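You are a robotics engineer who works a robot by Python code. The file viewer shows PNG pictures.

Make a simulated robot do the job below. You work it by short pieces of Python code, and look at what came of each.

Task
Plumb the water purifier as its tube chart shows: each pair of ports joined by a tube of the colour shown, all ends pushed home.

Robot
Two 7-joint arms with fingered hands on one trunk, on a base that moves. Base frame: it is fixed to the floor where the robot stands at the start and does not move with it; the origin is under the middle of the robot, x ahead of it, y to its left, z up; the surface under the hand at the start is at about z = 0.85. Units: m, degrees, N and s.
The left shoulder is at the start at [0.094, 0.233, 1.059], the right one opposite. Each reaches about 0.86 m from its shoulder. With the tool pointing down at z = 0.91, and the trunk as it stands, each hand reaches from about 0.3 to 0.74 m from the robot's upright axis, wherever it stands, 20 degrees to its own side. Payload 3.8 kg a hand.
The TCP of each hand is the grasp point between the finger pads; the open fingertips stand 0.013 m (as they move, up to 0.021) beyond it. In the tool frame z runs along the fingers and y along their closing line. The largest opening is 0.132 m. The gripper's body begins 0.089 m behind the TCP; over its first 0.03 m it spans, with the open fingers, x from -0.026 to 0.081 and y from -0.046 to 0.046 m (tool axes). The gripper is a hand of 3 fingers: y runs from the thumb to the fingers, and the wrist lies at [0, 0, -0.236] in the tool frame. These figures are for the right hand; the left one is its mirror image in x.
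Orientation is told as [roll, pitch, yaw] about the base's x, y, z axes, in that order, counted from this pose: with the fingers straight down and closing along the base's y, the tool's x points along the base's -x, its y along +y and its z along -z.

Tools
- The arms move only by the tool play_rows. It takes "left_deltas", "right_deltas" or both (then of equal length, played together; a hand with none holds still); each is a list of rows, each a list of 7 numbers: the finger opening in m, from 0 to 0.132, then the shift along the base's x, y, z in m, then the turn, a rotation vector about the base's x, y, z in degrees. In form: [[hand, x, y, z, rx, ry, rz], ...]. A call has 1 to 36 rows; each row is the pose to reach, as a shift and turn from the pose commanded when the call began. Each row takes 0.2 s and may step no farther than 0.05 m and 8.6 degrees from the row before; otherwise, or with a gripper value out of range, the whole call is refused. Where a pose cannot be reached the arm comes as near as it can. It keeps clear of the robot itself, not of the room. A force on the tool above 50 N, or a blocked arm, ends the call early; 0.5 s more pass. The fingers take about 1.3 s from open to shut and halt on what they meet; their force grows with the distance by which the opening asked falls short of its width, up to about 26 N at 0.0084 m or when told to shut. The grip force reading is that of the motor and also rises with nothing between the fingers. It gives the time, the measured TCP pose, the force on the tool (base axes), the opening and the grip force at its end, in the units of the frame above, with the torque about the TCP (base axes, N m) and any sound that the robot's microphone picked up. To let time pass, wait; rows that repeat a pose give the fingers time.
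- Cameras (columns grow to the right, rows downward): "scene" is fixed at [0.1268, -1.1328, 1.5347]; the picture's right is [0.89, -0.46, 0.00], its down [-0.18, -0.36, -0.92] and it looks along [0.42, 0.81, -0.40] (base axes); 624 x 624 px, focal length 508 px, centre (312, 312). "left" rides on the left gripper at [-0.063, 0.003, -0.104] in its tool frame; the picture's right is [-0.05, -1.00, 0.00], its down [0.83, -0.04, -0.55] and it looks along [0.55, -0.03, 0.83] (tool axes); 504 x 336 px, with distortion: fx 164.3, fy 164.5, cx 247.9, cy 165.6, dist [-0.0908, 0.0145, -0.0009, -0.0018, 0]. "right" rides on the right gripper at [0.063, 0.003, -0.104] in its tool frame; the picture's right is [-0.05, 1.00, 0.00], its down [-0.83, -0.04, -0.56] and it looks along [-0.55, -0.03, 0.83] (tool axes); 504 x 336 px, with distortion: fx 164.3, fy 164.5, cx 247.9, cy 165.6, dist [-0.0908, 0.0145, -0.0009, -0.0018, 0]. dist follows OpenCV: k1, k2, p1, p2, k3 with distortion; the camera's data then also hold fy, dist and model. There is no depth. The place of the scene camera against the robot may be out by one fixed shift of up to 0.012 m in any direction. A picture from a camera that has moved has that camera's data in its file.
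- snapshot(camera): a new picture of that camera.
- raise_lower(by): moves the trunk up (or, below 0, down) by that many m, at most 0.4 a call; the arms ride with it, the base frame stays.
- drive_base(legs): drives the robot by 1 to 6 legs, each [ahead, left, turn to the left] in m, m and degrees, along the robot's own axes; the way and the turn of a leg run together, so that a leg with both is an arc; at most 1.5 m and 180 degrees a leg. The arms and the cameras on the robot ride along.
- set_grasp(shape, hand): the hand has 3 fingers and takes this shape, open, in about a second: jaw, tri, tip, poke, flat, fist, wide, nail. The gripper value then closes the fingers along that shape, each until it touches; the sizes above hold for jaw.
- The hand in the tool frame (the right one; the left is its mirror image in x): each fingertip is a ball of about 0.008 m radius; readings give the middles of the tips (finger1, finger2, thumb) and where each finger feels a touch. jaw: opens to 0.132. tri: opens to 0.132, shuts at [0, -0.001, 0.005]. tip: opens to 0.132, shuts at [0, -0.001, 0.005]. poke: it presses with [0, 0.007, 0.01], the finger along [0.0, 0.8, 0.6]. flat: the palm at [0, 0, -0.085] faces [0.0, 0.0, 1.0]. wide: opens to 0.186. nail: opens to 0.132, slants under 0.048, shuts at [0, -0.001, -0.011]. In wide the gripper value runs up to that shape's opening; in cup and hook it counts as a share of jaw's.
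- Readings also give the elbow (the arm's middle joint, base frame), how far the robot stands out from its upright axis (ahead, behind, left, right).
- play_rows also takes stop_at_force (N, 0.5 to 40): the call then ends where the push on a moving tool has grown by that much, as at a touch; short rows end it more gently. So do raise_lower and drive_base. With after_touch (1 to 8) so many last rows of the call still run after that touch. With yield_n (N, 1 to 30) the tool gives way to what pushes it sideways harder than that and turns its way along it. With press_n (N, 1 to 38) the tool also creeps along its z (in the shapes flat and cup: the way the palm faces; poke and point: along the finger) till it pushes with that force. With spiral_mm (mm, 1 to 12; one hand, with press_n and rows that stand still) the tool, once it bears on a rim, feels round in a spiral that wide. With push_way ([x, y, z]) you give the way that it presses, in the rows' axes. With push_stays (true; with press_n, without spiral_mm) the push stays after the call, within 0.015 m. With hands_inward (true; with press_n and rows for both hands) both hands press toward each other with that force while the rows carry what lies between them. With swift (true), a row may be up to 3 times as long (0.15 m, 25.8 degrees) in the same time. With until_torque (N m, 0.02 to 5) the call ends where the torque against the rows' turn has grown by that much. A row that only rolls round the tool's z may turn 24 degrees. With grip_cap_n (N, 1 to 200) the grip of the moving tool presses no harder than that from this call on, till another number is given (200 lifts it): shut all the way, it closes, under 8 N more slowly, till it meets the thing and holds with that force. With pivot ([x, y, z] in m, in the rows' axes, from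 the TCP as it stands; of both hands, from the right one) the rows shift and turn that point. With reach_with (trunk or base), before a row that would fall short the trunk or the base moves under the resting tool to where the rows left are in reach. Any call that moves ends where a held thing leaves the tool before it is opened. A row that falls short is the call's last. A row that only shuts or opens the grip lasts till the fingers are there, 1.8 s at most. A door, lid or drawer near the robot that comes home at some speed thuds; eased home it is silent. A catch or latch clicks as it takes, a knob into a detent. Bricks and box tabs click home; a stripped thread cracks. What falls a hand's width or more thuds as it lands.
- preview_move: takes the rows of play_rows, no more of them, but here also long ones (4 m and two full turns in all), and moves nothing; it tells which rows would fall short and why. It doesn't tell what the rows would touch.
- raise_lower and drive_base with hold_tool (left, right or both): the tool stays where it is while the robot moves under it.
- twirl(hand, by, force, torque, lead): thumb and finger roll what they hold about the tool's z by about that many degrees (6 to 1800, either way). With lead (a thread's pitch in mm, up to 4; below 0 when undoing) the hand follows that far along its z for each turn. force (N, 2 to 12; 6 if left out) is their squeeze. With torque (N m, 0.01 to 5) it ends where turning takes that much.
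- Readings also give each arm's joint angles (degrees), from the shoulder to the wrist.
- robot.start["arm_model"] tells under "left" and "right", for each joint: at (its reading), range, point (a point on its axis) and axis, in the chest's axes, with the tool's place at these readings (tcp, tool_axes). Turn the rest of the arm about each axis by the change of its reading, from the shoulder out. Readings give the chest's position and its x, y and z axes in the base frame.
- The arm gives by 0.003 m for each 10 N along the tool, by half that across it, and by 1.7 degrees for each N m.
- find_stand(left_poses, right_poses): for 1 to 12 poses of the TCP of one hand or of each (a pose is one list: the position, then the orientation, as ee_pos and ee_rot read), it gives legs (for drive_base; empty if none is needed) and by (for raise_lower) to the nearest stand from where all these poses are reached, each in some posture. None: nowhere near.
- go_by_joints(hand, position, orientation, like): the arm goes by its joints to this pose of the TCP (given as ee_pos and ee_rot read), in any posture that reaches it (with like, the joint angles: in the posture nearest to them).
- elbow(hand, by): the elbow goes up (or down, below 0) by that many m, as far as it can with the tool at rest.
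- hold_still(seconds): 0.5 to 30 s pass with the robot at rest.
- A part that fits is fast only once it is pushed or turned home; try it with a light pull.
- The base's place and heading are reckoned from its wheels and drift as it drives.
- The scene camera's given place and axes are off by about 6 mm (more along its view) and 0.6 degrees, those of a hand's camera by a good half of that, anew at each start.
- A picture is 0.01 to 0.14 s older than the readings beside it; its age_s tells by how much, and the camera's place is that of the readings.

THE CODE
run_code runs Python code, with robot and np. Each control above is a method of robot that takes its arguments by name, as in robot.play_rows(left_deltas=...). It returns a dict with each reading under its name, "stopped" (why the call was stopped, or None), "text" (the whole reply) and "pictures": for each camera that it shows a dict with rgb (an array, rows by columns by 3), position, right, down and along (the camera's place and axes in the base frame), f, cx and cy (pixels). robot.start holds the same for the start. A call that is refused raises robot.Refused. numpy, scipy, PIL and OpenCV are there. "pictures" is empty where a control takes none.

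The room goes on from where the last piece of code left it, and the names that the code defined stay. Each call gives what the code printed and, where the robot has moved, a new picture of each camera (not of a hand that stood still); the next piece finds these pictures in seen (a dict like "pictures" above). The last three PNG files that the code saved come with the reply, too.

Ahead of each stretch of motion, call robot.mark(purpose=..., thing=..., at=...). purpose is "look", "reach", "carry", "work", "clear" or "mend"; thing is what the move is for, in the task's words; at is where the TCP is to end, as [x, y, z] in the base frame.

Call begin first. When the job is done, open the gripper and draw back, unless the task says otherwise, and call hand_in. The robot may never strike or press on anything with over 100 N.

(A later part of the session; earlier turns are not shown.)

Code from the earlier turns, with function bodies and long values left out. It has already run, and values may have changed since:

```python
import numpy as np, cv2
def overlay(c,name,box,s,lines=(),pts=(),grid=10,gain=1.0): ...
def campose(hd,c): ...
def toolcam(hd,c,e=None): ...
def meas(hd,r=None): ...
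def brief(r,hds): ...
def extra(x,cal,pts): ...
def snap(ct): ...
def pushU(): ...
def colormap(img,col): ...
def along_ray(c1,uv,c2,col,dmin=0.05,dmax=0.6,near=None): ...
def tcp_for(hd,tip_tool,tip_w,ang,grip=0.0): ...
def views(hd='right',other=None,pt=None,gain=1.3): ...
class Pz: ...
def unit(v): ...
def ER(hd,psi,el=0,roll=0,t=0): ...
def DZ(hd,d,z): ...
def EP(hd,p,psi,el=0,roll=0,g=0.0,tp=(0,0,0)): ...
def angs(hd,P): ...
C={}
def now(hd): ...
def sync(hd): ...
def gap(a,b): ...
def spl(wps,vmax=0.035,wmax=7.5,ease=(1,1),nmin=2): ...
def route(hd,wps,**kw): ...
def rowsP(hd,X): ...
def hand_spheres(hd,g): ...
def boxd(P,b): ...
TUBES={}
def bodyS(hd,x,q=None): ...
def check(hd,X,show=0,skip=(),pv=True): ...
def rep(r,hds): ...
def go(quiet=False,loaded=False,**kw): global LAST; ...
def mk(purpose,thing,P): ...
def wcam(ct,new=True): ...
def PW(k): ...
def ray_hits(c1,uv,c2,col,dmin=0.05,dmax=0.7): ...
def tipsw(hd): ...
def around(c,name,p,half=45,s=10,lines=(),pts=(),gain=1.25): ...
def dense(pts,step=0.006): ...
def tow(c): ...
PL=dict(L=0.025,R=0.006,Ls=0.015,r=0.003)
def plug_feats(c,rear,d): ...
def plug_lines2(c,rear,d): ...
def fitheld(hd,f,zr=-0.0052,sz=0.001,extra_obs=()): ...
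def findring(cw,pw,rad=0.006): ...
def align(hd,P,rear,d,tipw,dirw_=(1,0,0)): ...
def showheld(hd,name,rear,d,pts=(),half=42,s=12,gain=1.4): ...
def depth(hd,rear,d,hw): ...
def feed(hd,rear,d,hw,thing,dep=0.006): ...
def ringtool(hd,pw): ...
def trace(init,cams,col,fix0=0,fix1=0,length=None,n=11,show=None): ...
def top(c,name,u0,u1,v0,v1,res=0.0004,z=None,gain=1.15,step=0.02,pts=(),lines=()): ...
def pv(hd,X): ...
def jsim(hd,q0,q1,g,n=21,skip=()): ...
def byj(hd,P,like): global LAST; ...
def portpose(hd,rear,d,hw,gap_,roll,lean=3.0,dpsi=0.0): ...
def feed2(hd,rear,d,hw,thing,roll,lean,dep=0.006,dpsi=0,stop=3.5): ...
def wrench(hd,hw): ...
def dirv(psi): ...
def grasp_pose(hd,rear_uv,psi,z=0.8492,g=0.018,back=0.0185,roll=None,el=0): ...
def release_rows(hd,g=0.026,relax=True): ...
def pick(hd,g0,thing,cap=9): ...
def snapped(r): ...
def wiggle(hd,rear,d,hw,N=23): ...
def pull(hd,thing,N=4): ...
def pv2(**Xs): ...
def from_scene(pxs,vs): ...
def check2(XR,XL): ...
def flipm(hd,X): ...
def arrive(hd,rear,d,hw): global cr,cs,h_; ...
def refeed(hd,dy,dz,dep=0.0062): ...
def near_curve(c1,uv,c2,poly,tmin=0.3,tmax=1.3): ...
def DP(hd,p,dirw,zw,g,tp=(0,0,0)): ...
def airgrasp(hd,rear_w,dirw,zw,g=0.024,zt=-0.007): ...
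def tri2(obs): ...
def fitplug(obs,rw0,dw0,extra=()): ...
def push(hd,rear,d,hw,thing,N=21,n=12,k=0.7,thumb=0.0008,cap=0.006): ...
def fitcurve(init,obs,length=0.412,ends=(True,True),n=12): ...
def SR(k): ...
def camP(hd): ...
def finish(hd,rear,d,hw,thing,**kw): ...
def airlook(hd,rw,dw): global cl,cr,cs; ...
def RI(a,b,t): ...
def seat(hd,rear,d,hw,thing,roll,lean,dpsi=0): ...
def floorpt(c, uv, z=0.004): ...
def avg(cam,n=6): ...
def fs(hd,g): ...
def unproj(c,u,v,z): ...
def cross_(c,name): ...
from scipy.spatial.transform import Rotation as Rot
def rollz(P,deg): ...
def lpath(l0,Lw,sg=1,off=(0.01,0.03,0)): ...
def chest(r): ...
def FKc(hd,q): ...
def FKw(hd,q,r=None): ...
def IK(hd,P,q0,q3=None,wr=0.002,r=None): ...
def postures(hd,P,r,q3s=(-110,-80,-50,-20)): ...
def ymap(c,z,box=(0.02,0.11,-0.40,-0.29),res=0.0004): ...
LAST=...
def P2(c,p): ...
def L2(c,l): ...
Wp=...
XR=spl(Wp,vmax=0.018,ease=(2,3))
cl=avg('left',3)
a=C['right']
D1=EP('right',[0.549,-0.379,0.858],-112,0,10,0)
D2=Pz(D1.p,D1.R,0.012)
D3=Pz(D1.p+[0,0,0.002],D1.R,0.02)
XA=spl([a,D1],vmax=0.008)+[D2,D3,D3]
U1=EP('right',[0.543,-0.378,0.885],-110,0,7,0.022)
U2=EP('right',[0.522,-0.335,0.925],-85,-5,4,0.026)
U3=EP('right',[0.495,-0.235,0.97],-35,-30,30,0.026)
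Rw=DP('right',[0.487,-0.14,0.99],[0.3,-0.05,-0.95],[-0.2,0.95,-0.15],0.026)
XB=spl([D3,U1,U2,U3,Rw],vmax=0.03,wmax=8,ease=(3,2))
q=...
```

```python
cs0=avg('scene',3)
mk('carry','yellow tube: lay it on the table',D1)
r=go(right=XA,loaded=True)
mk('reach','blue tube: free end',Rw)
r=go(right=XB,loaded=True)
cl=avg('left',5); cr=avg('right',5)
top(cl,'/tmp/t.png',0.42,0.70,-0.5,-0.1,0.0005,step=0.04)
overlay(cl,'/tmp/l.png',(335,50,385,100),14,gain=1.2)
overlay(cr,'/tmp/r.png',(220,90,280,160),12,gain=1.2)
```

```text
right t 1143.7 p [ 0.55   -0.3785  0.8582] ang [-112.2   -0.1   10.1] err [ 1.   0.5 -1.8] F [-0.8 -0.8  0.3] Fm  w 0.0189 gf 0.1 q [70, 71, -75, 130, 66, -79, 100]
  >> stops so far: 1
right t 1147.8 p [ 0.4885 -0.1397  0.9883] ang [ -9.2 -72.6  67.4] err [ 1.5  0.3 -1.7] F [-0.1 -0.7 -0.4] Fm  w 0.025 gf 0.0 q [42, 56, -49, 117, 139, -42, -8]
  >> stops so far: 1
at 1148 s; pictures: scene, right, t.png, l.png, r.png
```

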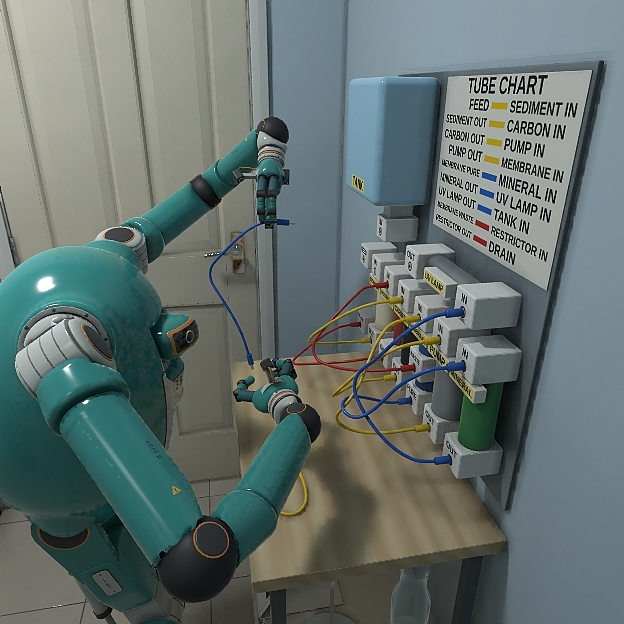

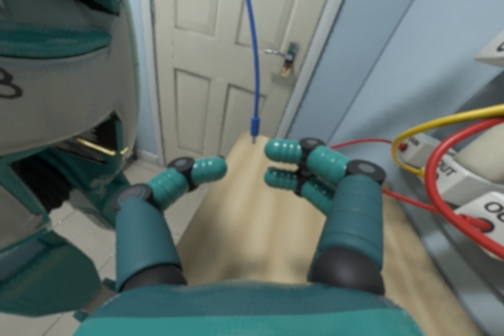

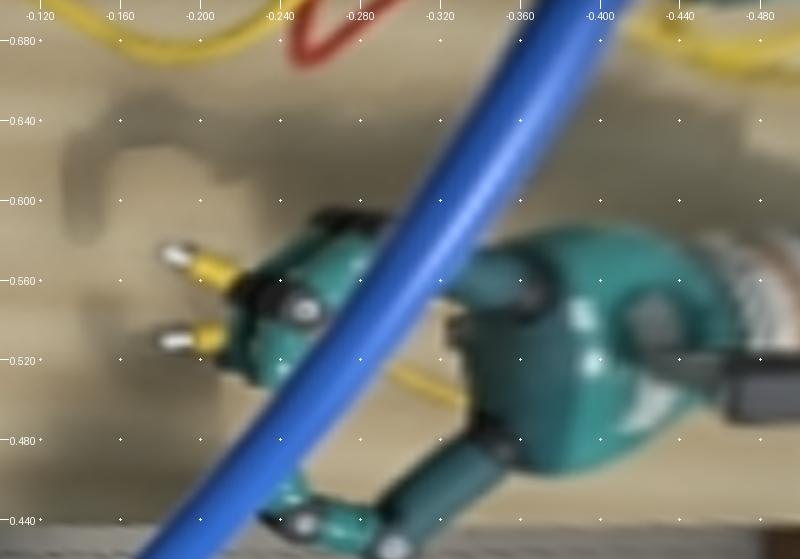

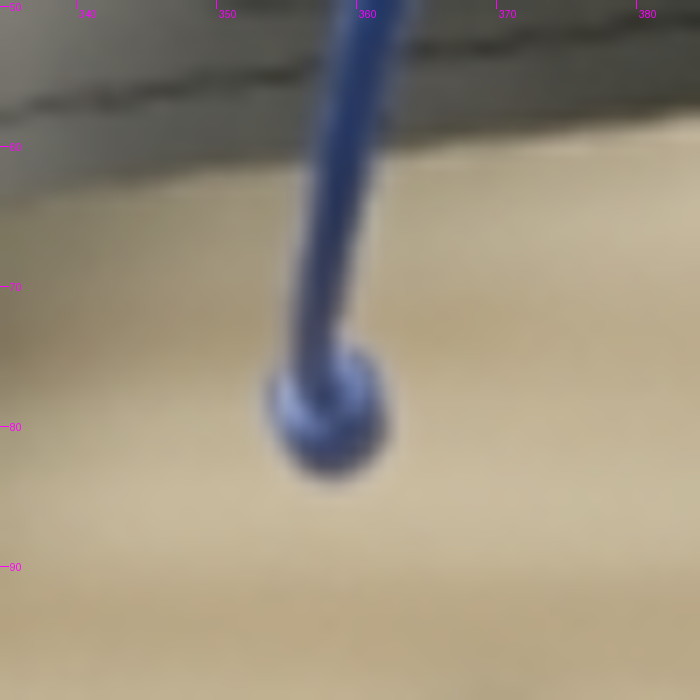

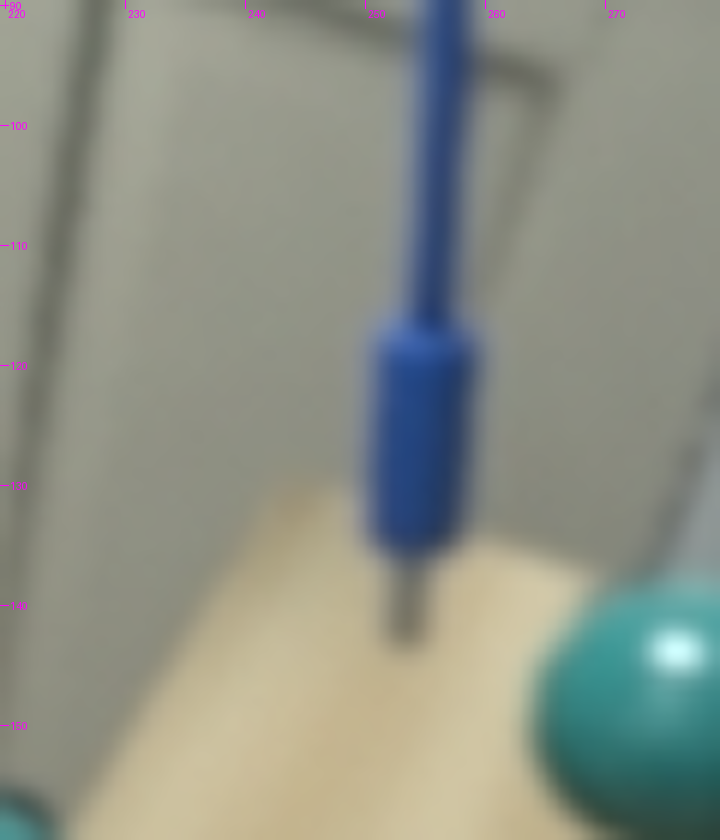

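```python
print(LAST['trunk travel left (down, up)'],LAST['chest position'],LAST['chest axes'][0])
p0,e=tri2([(cr,(255.2,117.8)),(cl,(357.7,78.0))]); print(p0,e)
out=fitplug([(cr,[(255.1,119.3),(253.9,136.4),(253.4,143.8)],0.5)],p0,unit([0.25,0,-0.95]),extra=[(cl,0,(357.7,78.0),0.5),(cl,PL['L'],(358.4,80.4),0.7)])
rw,dw=out[0],out[1]
ga=airgrasp('right',rw,unit(dw+[0.06,0,0]),[-0.2,0.965,-0.12]); print(ga.p,ga.tool(rw),ga.g,np.round(ga.R,2))
pre=ga.mv(-ga.R[:,2]*0.045)
XR=spl([C['right'],pre,ga],vmax=0.022,ease=(2,4)); print(len(XR),check('right',XR))
cs=avg('scene',3); around(cs,'/tmp/s.png',rw,half=25,s=14,lines=plug_lines2(cs,rw,dw))
```

```text
[-0.474, 0.007] [0.1201, -0.1872, 1.1778] [0.9515, -0.2655, -0.1558]
[ 0.4765 -0.0201  0.9704] [[-0.4, -0.1], [-0.0, 0.3]]
plug rear [ 0.4766 -0.0205  0.9708] dir [ 0.21 -0.06 -0.98] sd [0.5 0.7 0.5 1.8 1.6] res [-0.7 -0.7 -0.3 -0.3 -0.2  0.7 -0.5  0.7  1.2  1.3  0.  -0.   0.   0.   0.2]
[ 0.4702 -0.0127  0.9878] [-0.0185  0.     -0.007 ] 0.024 [[-0.27  0.94 -0.2 ]
 [ 0.06  0.23  0.97]
 [ 0.96  0.25 -0.11]]
right rows 8 margin 27 ikerr 0.0 q end [41, 30, -47, 114, 102, -41, 22] {'Y1': (0.027, 1, 36)}
   every row is in reach
8 True
at 1148 s; pictures: scene, s.png
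```

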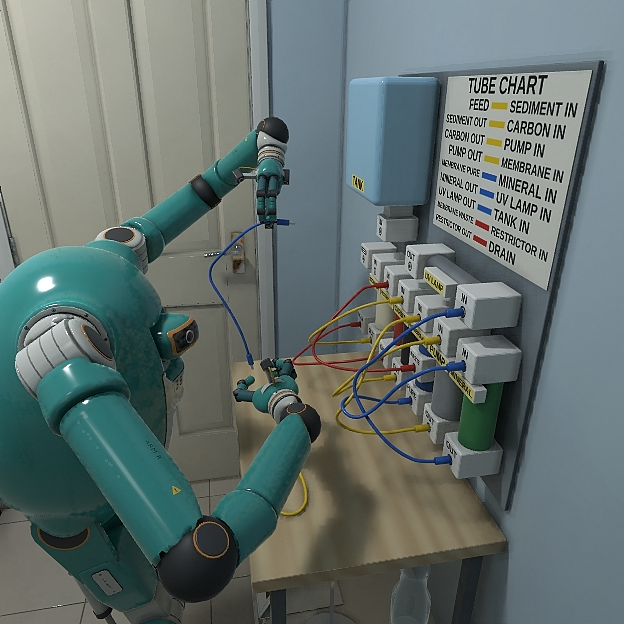

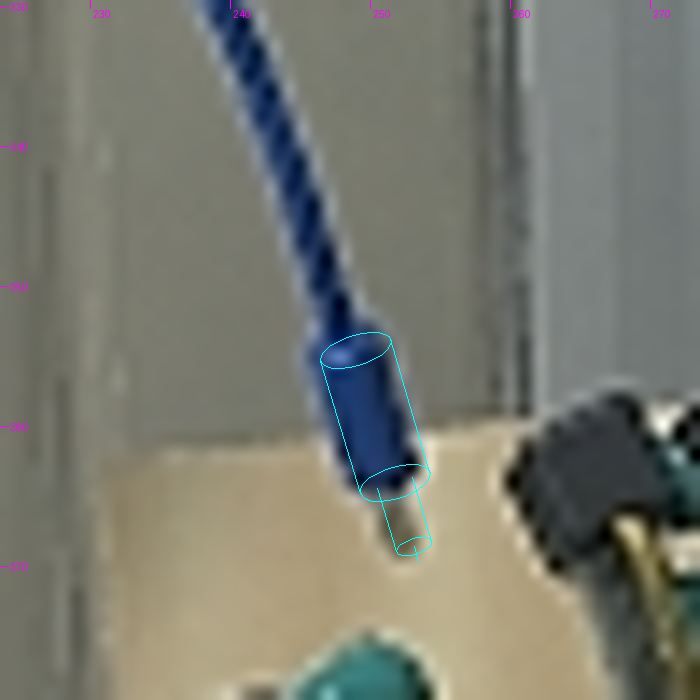

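```python
mk('reach','blue tube: free end',ga)
r=go(right=XR,loaded=True)
c1=avg('right',5); c3=avg('left',4)
overlay(c1,'/tmp/r.png',(200,135,290,235),9,gain=1.3,lines=plug_lines2(c1,rw,dw))
overlay(c3,'/tmp/l.png',(320,40,395,115),10,gain=1.3,lines=plug_lines2(c3,rw,dw))
print(now('right').tool(rw))
```

```text
right t 1149.7 p [ 0.4706 -0.0136  0.9867] ang [-10.7 -73.9  66.5] err [ 0.4 -1.  -1.1] F [ 0.2  0.7 -0.3] Fm  w 0.0245 gf 0.1 q [57, 41, -66, 115, 129, -23, 5]
  >> stops so far: 1
[-0.0173  0.     -0.0062]
at 1150 s; pictures: scene, right, r.png, l.png
```

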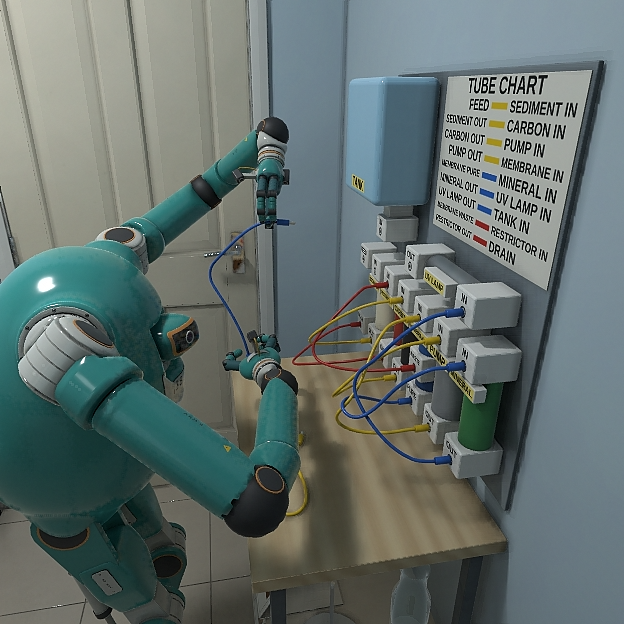

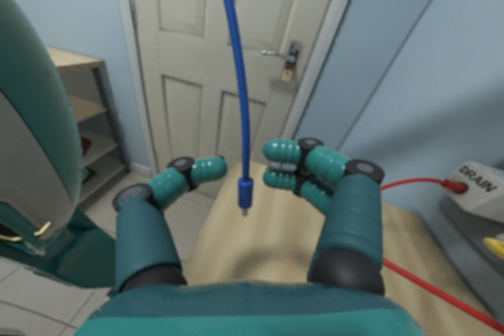

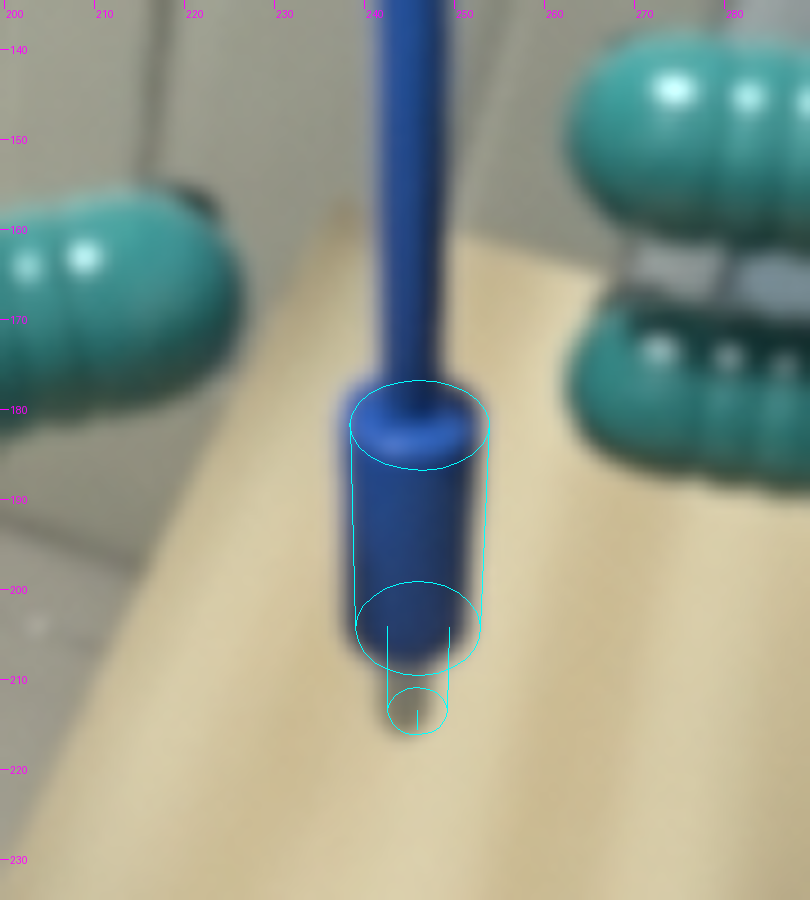

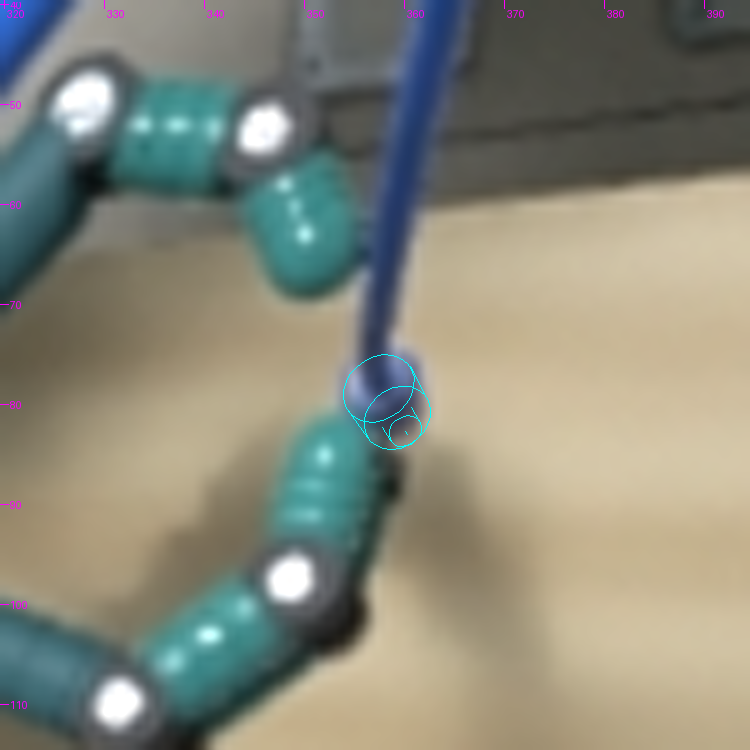

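```python
P=now('right'); T=np.array(LAST['right_fingertips']); print(T)
tw=[P.at(t) for t in T]
circ=[[P2(c3,p)+ (164*0.008/np.linalg.norm(p-np.array(camP('left')) if False else p-now('left').at([-0.063,0.003,-0.104])))*np.array([np.cos(a_),np.sin(a_)]) for a_ in np.linspace(0,6.3,20)] for p in tw]
overlay(c3,'/tmp/l.png',(335,50,380,100),16,gain=1.3,lines=circ,pts=[P2(c3,P.at([x,0,-0.008])) for x in (-0.018,0,0.012,0.03)])
print(P2(c3,P.at([0,0,-0.008])),P2(c3,P.at([0,0,-0.003])))
```

```text
[[ 0.0123  0.0204 -0.0101]
 [-0.0117  0.0207 -0.0112]
 [-0.0005 -0.0222 -0.0121]]
[354.9286  75.8439] [358.0062  75.0202]
at 1150 s; pictures: l.png
```

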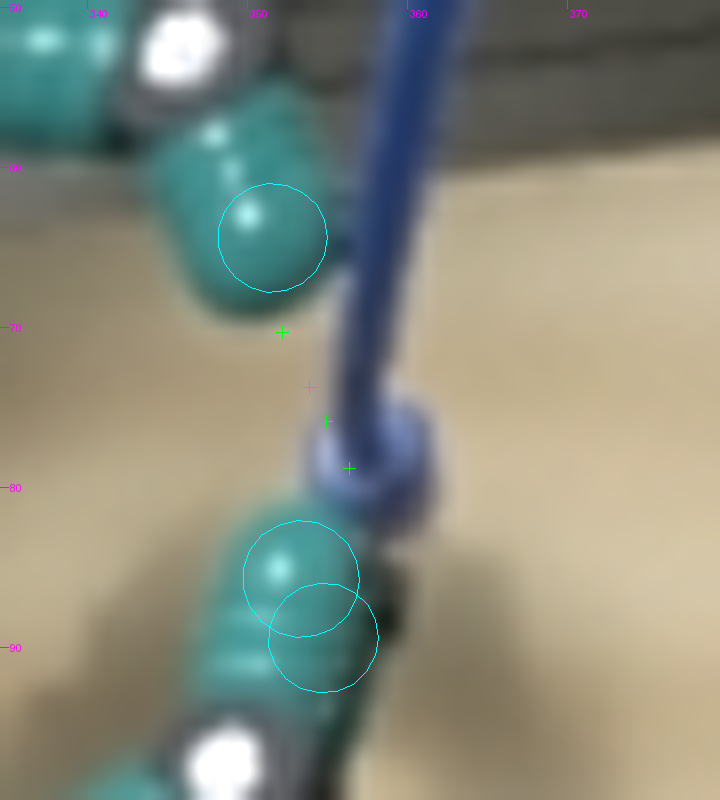

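```python
P=now('right'); rwn=P.at([-0.0175,-0.0007,-0.0048])
Rn=C['right'].R@Rot.from_rotvec([0,np.radians(-5),0]).as_matrix(); print(P.R.T@Rn[:,0])
pn=rwn-Rn@np.array([-0.0183,-0.001,-0.008]); err=P.p-C['right'].p; print(pn-P.p,err)
G=Pz(pn-err*0.5,Rn,0.024)
r=go(right=[Pz((G.p+C['right'].p)/2,RI(C['right'].R,G.R,0.5) if False else Rn,0.024),G,G],loaded=True)
c3=avg('left',4); P=now('right'); T=np.array(LAST['right_fingertips']); tw=[P.at(t) for t in T]
circ=[[P2(c3,p)+4*np.array([np.cos(a_),np.sin(a_)]) for a_ in np.linspace(0,6.3,20)] for p in tw]
overlay(c3,'/tmp/l.png',(335,50,380,100),16,gain=1.3,lines=circ,pts=[P2(c3,P.at([x,0,-0.008])) for x in (-0.018,0,0.012,0.03)])
c1=avg('right',5); overlay(c1,'/tmp/r.png',(200,135,290,235),9,gain=1.3,lines=plug_lines2(c1,P.at([-0.0183,-0.001,-0.008]),-P.R[:,0]))
print(P.tool(rwn))
```

```text
[0.9959 0.0057 0.09  ]
[-0.0006  0.0048 -0.0004] [ 0.0004 -0.001  -0.0011]
right t 1150.5 p [ 0.4702 -0.0098  0.9858] ang [-25.7 -71.5  52.3] err [ 0.4 -1.5 -1. ] F [-0.5  0.2  0. ] Fm  w 0.0245 gf 0.1 q [66, 43, -74, 118, 124, -15, 14]
  >> stops so far: 1
[-0.0177 -0.0009 -0.0071]
at 1151 s; pictures: scene, right, l.png, r.png
```

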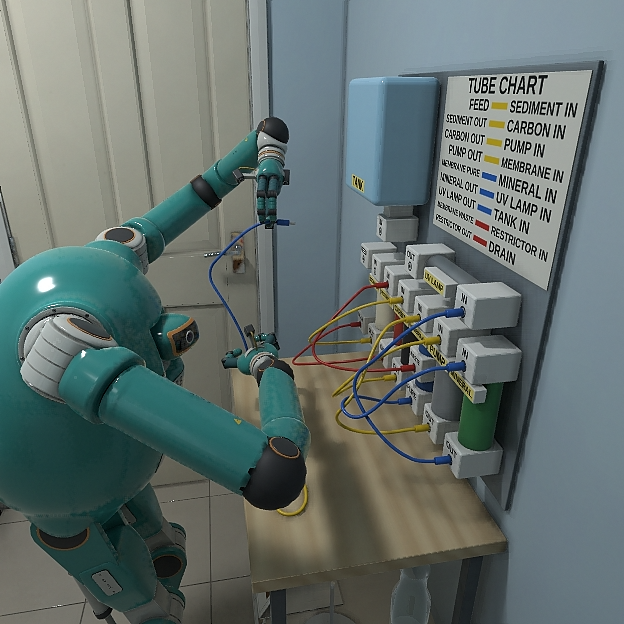

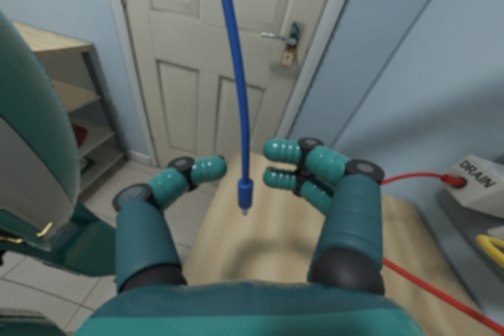

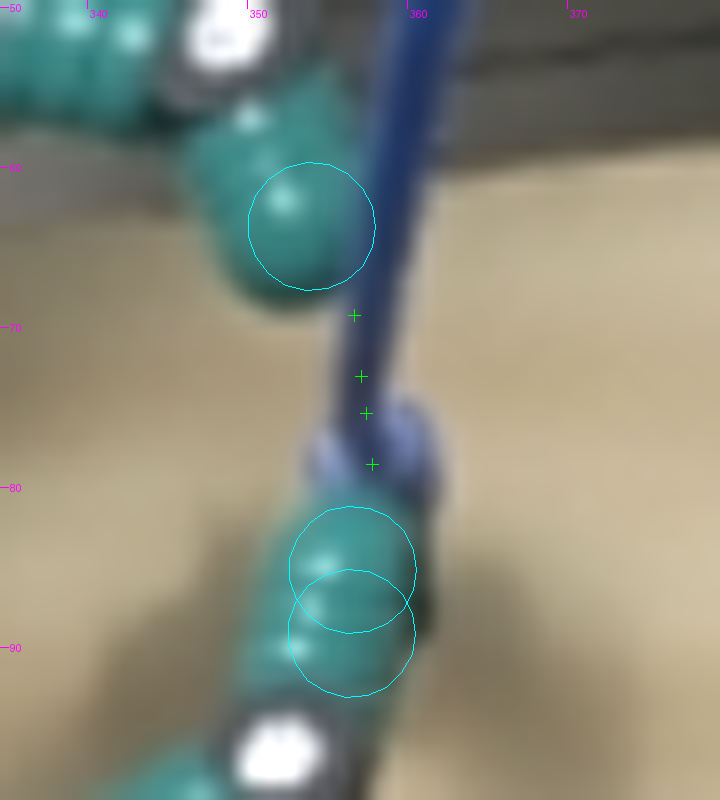

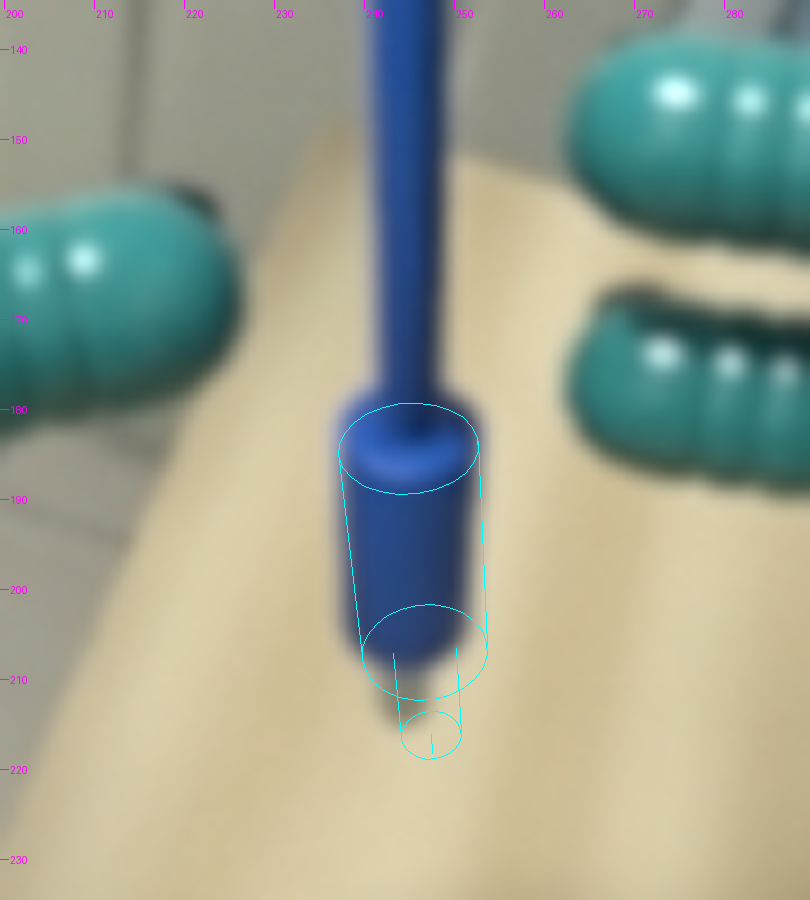

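```python
G=C['right'].mv(P.R@np.array([0.0008,0,0.0006])); G1=Pz(G.p,G.R,0.012); G2=Pz(G.p,G.R,0.0)
r=go(right=[G1,G2,G2,G2,G2,G2],loaded=True,grip_cap_n=9)
c1=avg('right',5); overlay(c1,'/tmp/r.png',(200,135,290,235),9,gain=1.3)
c2=avg('left',5); overlay(c2,'/tmp/l.png',(215,140,295,235),9,gain=1.3)
```

```text
right t 1152.6 p [ 0.4707 -0.0071  0.9854] ang [-25.9 -71.5  52.1] err [ 1.2  0.6 -2. ] F [-0.3 -0.3  0.4] Fm [ 0.1 -0.2  0.1] w 0.0001 gf 9.0 q [66, 43, -74, 118, 124, -15, 14]
   tips [[0.0123, 0.0048, -0.0099], [-0.0128, 0.0047, -0.0101], [-0.0005, -0.0107, -0.0111]] touch None
  >> stops so far: 1
at 1160 s; pictures: scene, right, r.png, l.png
```

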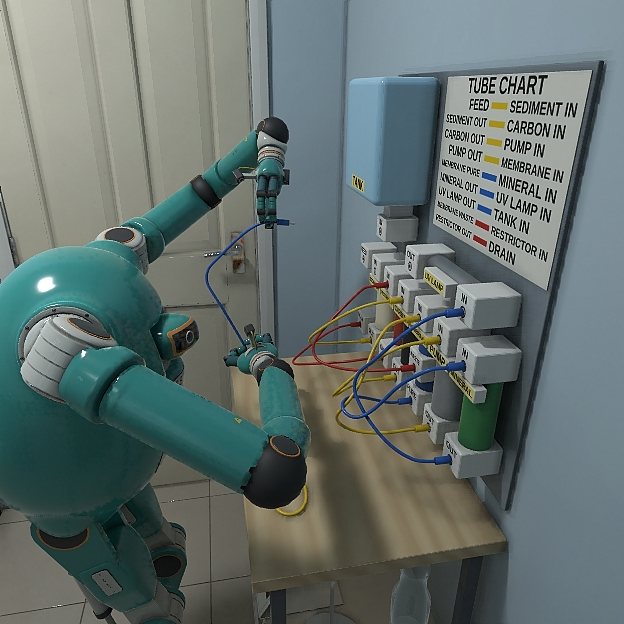

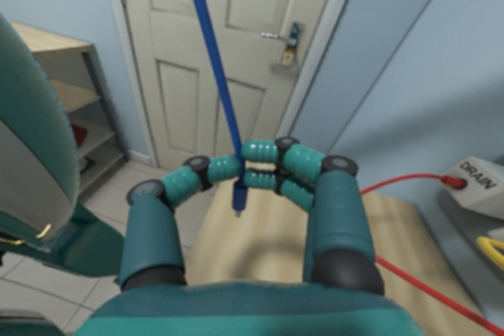

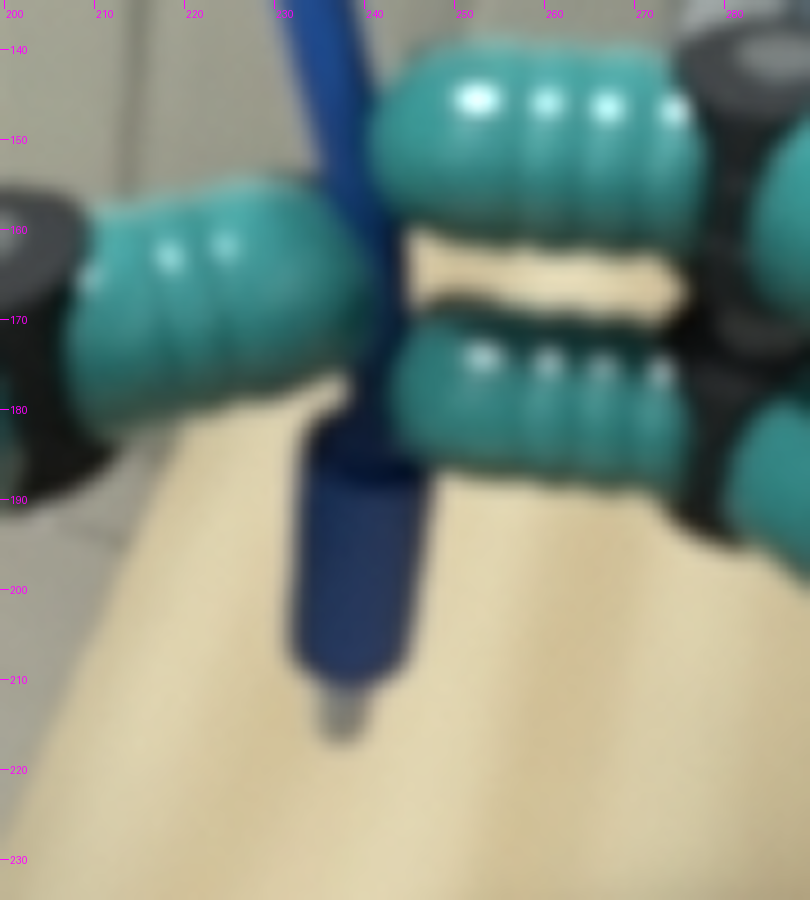

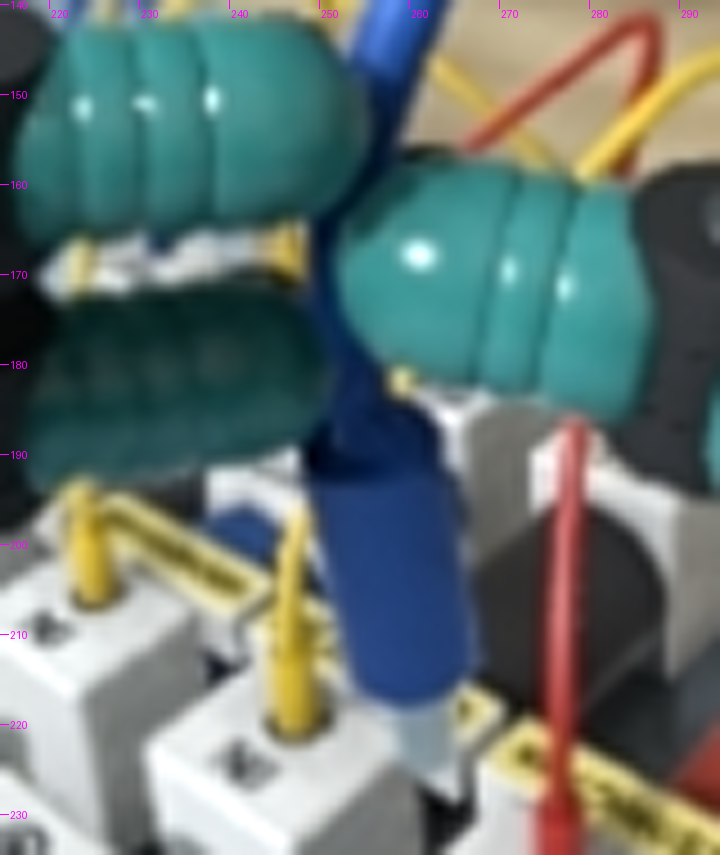

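```python
rR,dR=fitheld('right',[(240.4,188.0),(238.2,211.0),(237.4,217.3)],zr=-0.0062)[:2]
rL,dL=fitheld('left',[(256.6,192.4),(259.8,217.7),(261.8,225.0)],zr=-0.0062)[:2]
print(rR,dR,rL,dL)
for hd in ('left','right'): C[hd]=Pz(now(hd).p,C[hd].R,0.0)
hU=PW('uv_out')+[0,-0.003,0]; hT=PW('tank_in')+[0,-0.003,0]
for rl in (-100,-110,-120):
    P=portpose('left',rL,dL,hT,-0.0154,rl,lean=4); Po=Pz(P.p,P.R,0.026)
    print(rl,np.round(P.p,3),np.round(P.R[:,2],2)); check('left',spl([C['left'],P.mv([-0.06,0,0]),P])+[Po],pv=False)
P=portpose('right',rR,dR,hU,-0.0154,20,lean=4); print(np.round(P.p,3),np.round(P.R[:,2],2))
cs=avg('scene',2)
def boxl(b):
    lo,hi=map(np.array,b); import itertools
    Ls=[]
    for ax in range(3):
        for s1 in (0,1):
            for s2 in (0,1):
                p=lo.copy();o=[i for i in range(3) if i!=ax]; p[o[0]]=(lo,hi)[s1][o[0]]; p[o[1]]=(lo,hi)[s2][o[1]]; q=p.copy(); q[ax]=hi[ax]; Ls.append([p+(q-p)*t for t in np.linspace(0,1,8)])
    return Ls
tb=([0.738,-0.118,1.31],[0.852,0.14,1.62])
overlay(cs,'/tmp/s.png',(335,160,455,280),8,gain=1.2,lines=[L2(cs,l) for l in boxl(tb)],pts=L2(cs,[PW('tank_in'),PW('uv_out'),PW('feed'),PW('sed_in')]))
```

```text
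held: rear [-18.3  -4.1  -6.3] yaw,pitch [-8.7  0.9] tip [-58.7 -10.3  -5.7] res [ 0.   0.3 -0.1 -1.   0.1  0.6 -0.1  0.1]
held: rear [18.8 -7.1 -6.3] yaw,pitch [-11.3  -4.5] tip [ 58.7 -15.1  -9.5] res [-0.2  0.4  0.9 -1.2 -0.7  0.7 -0.1 -0.4]
[-0.0183 -0.0041 -0.0063] [-0.9884 -0.1508  0.0155] [ 0.0188 -0.0071 -0.0063] [ 0.9777 -0.1955 -0.0766]
-100 [ 0.734 -0.027  1.253] [ 0.07 -0.98  0.17]
left rows 12 margin 32 ikerr 0.0 q end [73, 63, -48, 77, -2, 58, 85] {'unit': (0.027, 11, 24), 'tin': (0.025, 10, 0), 'tank': (0.003, 11, 6)}
-110 [ 0.734 -0.026  1.255] [ 0.07 -0.94  0.34]
left rows 13 margin 33 ikerr 0.0 q end [68, 60, -44, 77, 5, 57, 78] {'unit': (0.021, 11, 28), 'tin': (0.025, 11, 0), 'tank': (0.01, 12, 6)}
-120 [ 0.734 -0.025  1.257] [ 0.07 -0.86  0.5 ]
left rows 15 margin 32 ikerr 0.0 q end [64, 55, -41, 78, 13, 57, 71] {'unit': (0.013, 14, 40), 'tin': (0.025, 13, 0), 'tank': (0.014, 14, 3)}
[ 0.735 -0.196  1.22 ] [ 0.07  0.34 -0.94]
at 1160 s; pictures: s.png
```

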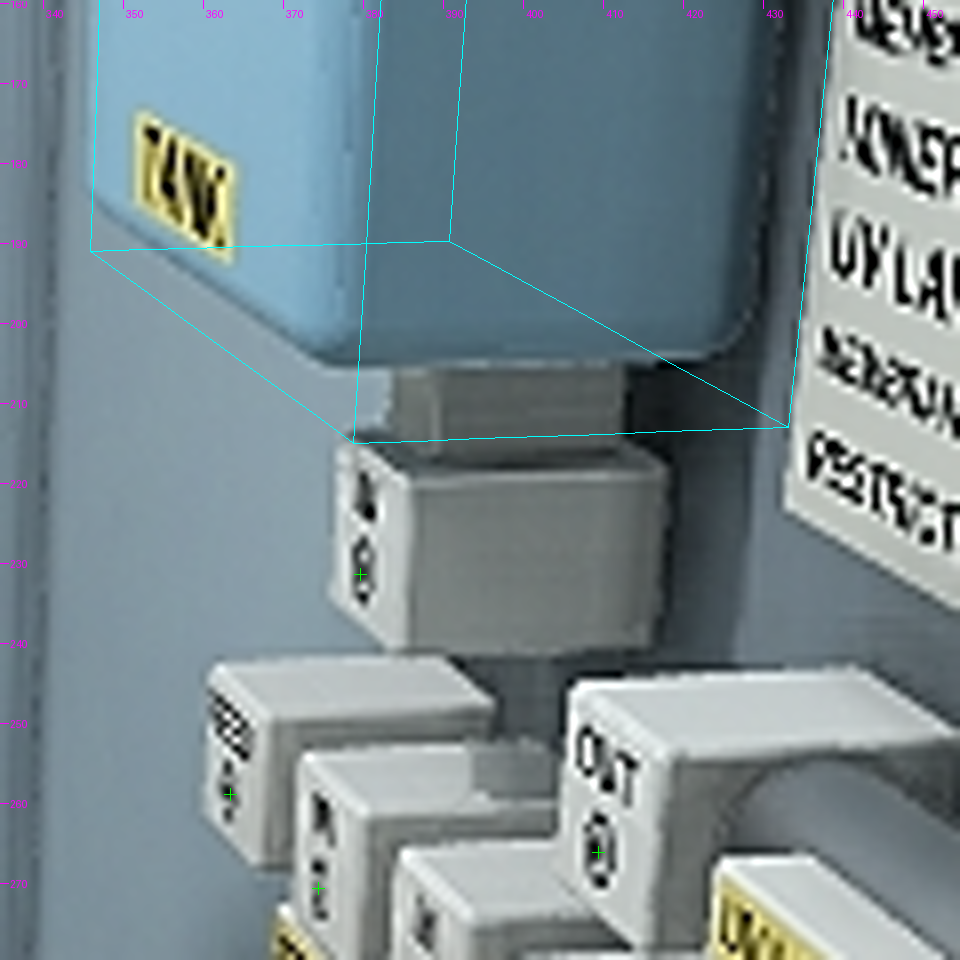

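```python
TUBES['Y3']=np.array([[0.752,-0.173,1.149],[0.70,-0.165,1.135],[0.64,-0.13,1.09],[0.60,-0.07,1.03],[0.62,-0.02,0.98],[0.68,0.003,0.965],[0.752,0.008,0.968]])
from scipy.interpolate import CubicSpline
y_=TUBES['Y3']; s_=np.r_[0,np.cumsum(np.linalg.norm(np.diff(y_,axis=0),axis=1))]; TUBES['Y3']=CubicSpline(s_,y_)(np.linspace(0,s_[-1],40))
PR=portpose('right',rR,dR,hU,0.02,22,lean=4); PLf=portpose('left',rL,dL,hT,0.02,-105,lean=4)
print(angs('right',PR),angs('left',PLf),PR.p,PLf.p)
a=C['right']; l0=C['left']
Wr=[a,EP('right',[0.485,-0.09,1.045],-18,-50,42,0),EP('right',[0.535,-0.17,1.16],0,-15,30,0),PR.mv([-0.07,0.002,-0.003]),PR]
XR=spl(Wr,vmax=0.025,wmax=6,ease=(3,4))
Wl=[l0,EP('left',[0.56,0.0,1.278],-8,3,-65,0),PLf.mv([-0.06,0.006,0.004]),PLf]
XL=spl(Wl,vmax=0.014,wmax=4.5,ease=(3,4))
n=max(len(XL),len(XR)); XL=[l0]*(n-len(XL))+XL; XR=XR+[XR[-1]]*(n-len(XR))
print(n); check('right',XR); check('left',XL); check2(XR,XL); flipm('right',XR); flipm('left',XL)
print([round(float(np.linalg.norm(x.p-y.p)),3) for x,y in zip(XR,XL)])
```

```text
[ 6.5943  6.9172 21.2975] [   6.8095    9.8838 -105.1934] [ 0.6994 -0.1961  1.2198] [ 0.6985 -0.0269  1.2544]
22
right rows 22 margin 22 ikerr 0.0 q end [113, 48, -63, 71, 114, -93, -43] {}
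   every row is in reach
left rows 22 margin 29 ikerr 0.0 q end [73, 71, -56, 88, 15, 53, 72] {}
   every row is in reach
arm gap min 0.132 at 21
flip margin 49 at 10
flip margin 20 at 9
[0.292, 0.283, 0.273, 0.266, 0.26, 0.254, 0.247, 0.241, 0.233, 0.226, 0.218, 0.211, 0.204, 0.197, 0.19, 0.184, 0.18, 0.178, 0.175, 0.174, 0.173, 0.173]
at 1160 s; pictures: scene
```

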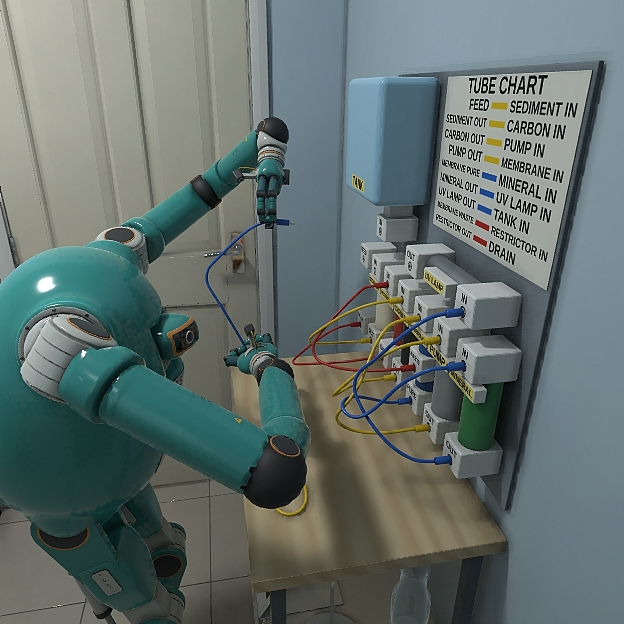

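```python
mk('carry','blue tube: UV LAMP OUT and TANK IN',PR)
r=go(right=XR,left=XL,loaded=True)
c1=avg('right',5); c2=avg('left',5); cs=avg('scene',3)
hU1=findring(c1,hU); hT1=findring(c2,hT); print(hU1,hT1)
overlay(c1,'/tmp/r.png',(205,170,280,260),10,gain=1.3,pts=[P2(c1,hU)])
overlay(c2,'/tmp/l.png',(190,100,310,260),6,gain=1.3,pts=[P2(c2,hT),P2(c2,hU)])
overlay(cs,'/tmp/s.png',(330,200,430,290),9,gain=1.2)
```

```text
left t 1164.8 p [ 0.6974 -0.0275  1.2545] ang [   6.8    9.8 -105.4] err [-1.1 -0.6  0.1] F [0.8 0.2 0.3] Fm  w 0.0 gf 9.0 q [58, 58, -28, 88, -13, 53, 93]
   tips [[-0.0123, 0.0044, -0.0102], [0.0125, 0.0051, -0.0107], [0.0004, -0.0106, -0.0113]] touch None
right t 1164.8 p [ 0.6984 -0.1973  1.2209] ang [ 6.6  7.  21.2] err [-0.9 -1.2  1.1] F [-0.7 -0.4  0.1] Fm  w 0.0001 gf 8.6 q [111, 48, -61, 71, 112, -94, -43]
   tips [[0.0119, 0.0068, -0.0104], [-0.0117, 0.0054, -0.0113], [-0.0005, -0.0107, -0.0111]] touch None
  >> stops so far: 1
(array([ 0.7784, -0.201 ,  1.2288]), np.float64(0.3702154595182417)) (array([ 0.7782, -0.018 ,  1.2508]), np.float64(0.5642286511780594))
at 1165 s; pictures: scene, right, left, r.png, l.png, s.png
```

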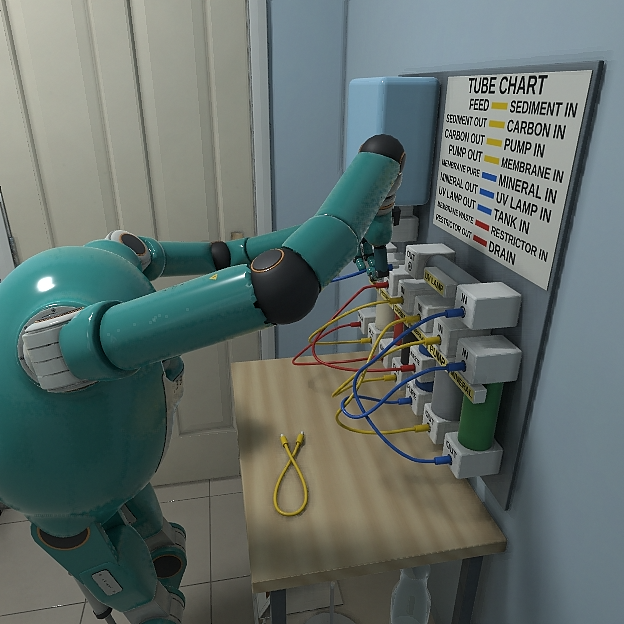

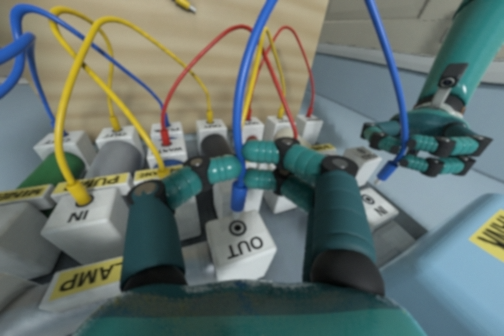

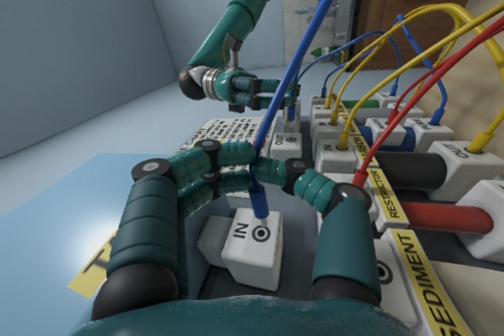

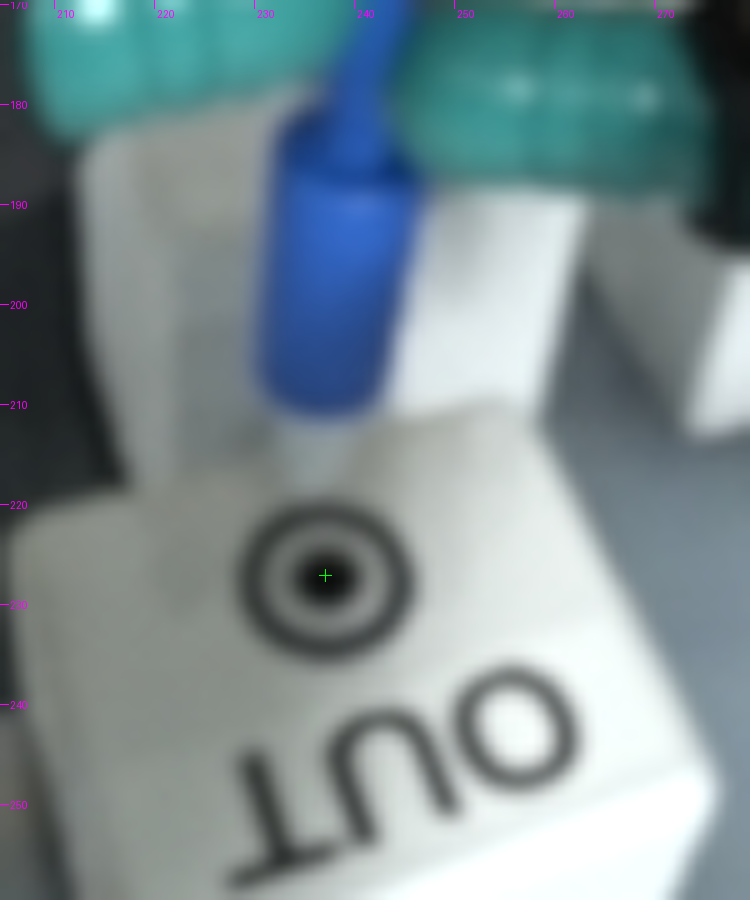

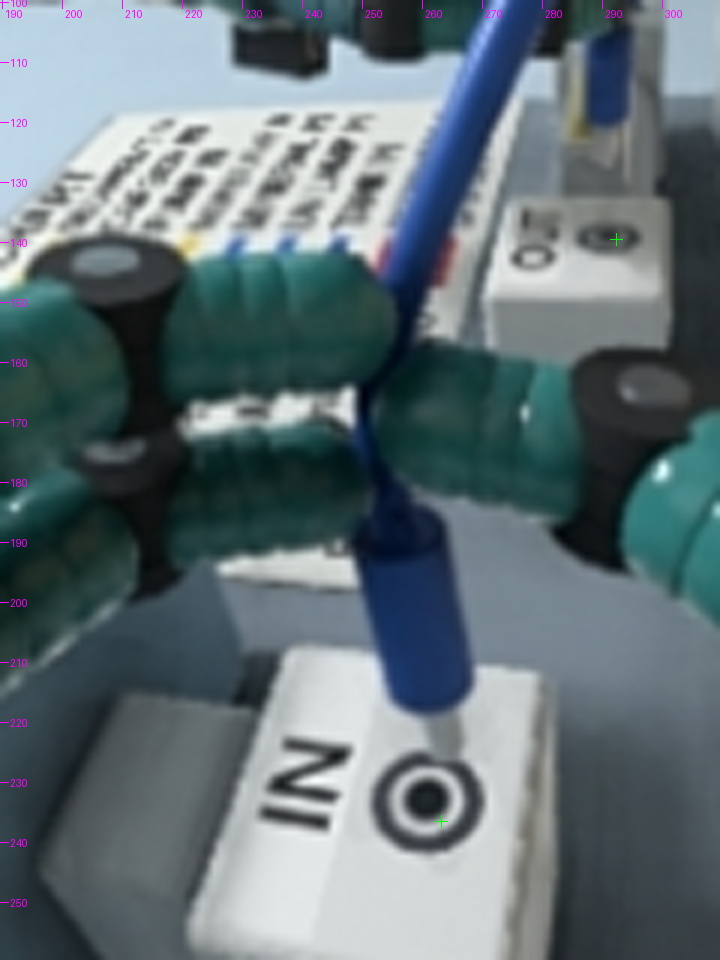

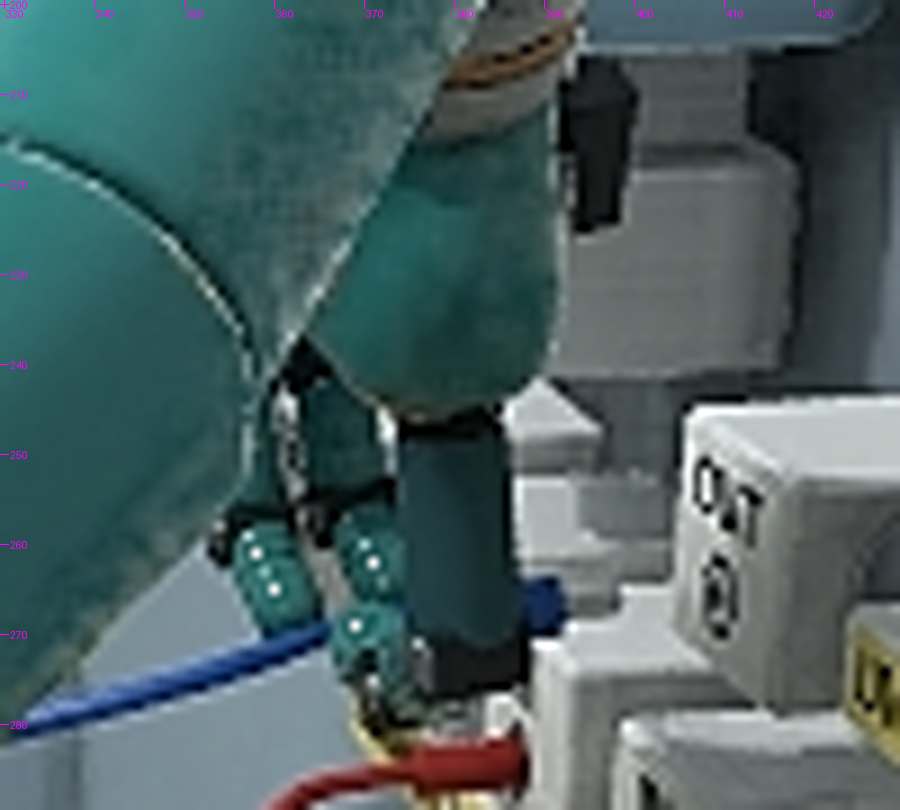

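```python
c1=avg('right',8); c2=avg('left',8)
PRn=now('right'); PLn=now('left')
rR,dR=fitheld('right',[(239.5,187.8),(236.8,211.4),(235.9,219.0)],zr=-0.0062)[:2]
rL,dL=fitheld('left',[(256.8,192.6),(261.3,218.6),(263.7,226.8)],zr=-0.0062)[:2]
overlay(c2,'/tmp/l.png',(270,90,315,150),16,gain=1.4,lines=plug_lines2(c2,PRn.at(rR),PRn.R@dR),pts=[P2(c2,hU1[0])])
overlay(c1,'/tmp/r.png',(355,150,415,220),14,gain=1.5,lines=plug_lines2(c1,PLn.at(rL),PLn.R@dL),pts=[P2(c1,hT1[0])])
overlay(c2,'/tmp/l2.png',(235,175,285,250),12,gain=1.4,lines=plug_lines2(c2,PLn.at(rL),PLn.R@dL),pts=[P2(c2,hT1[0])])
```

```text
held: rear [-18.3  -4.8  -6.2] yaw,pitch [-9.6 -1.8] tip [-58.6 -11.6  -7.5] res [-0.   0.1 -0.  -0.2  0.   0.1 -0.  -0.2]
held: rear [19.3 -7.2 -6.3] yaw,pitch [-13.5  -7.2] tip [ 58.7 -16.7 -11.3] res [-0.2  0.3  0.8 -0.9 -0.6  0.5 -0.1 -0.6]
at 1165 s; pictures: l.png, r.png, l2.png
```

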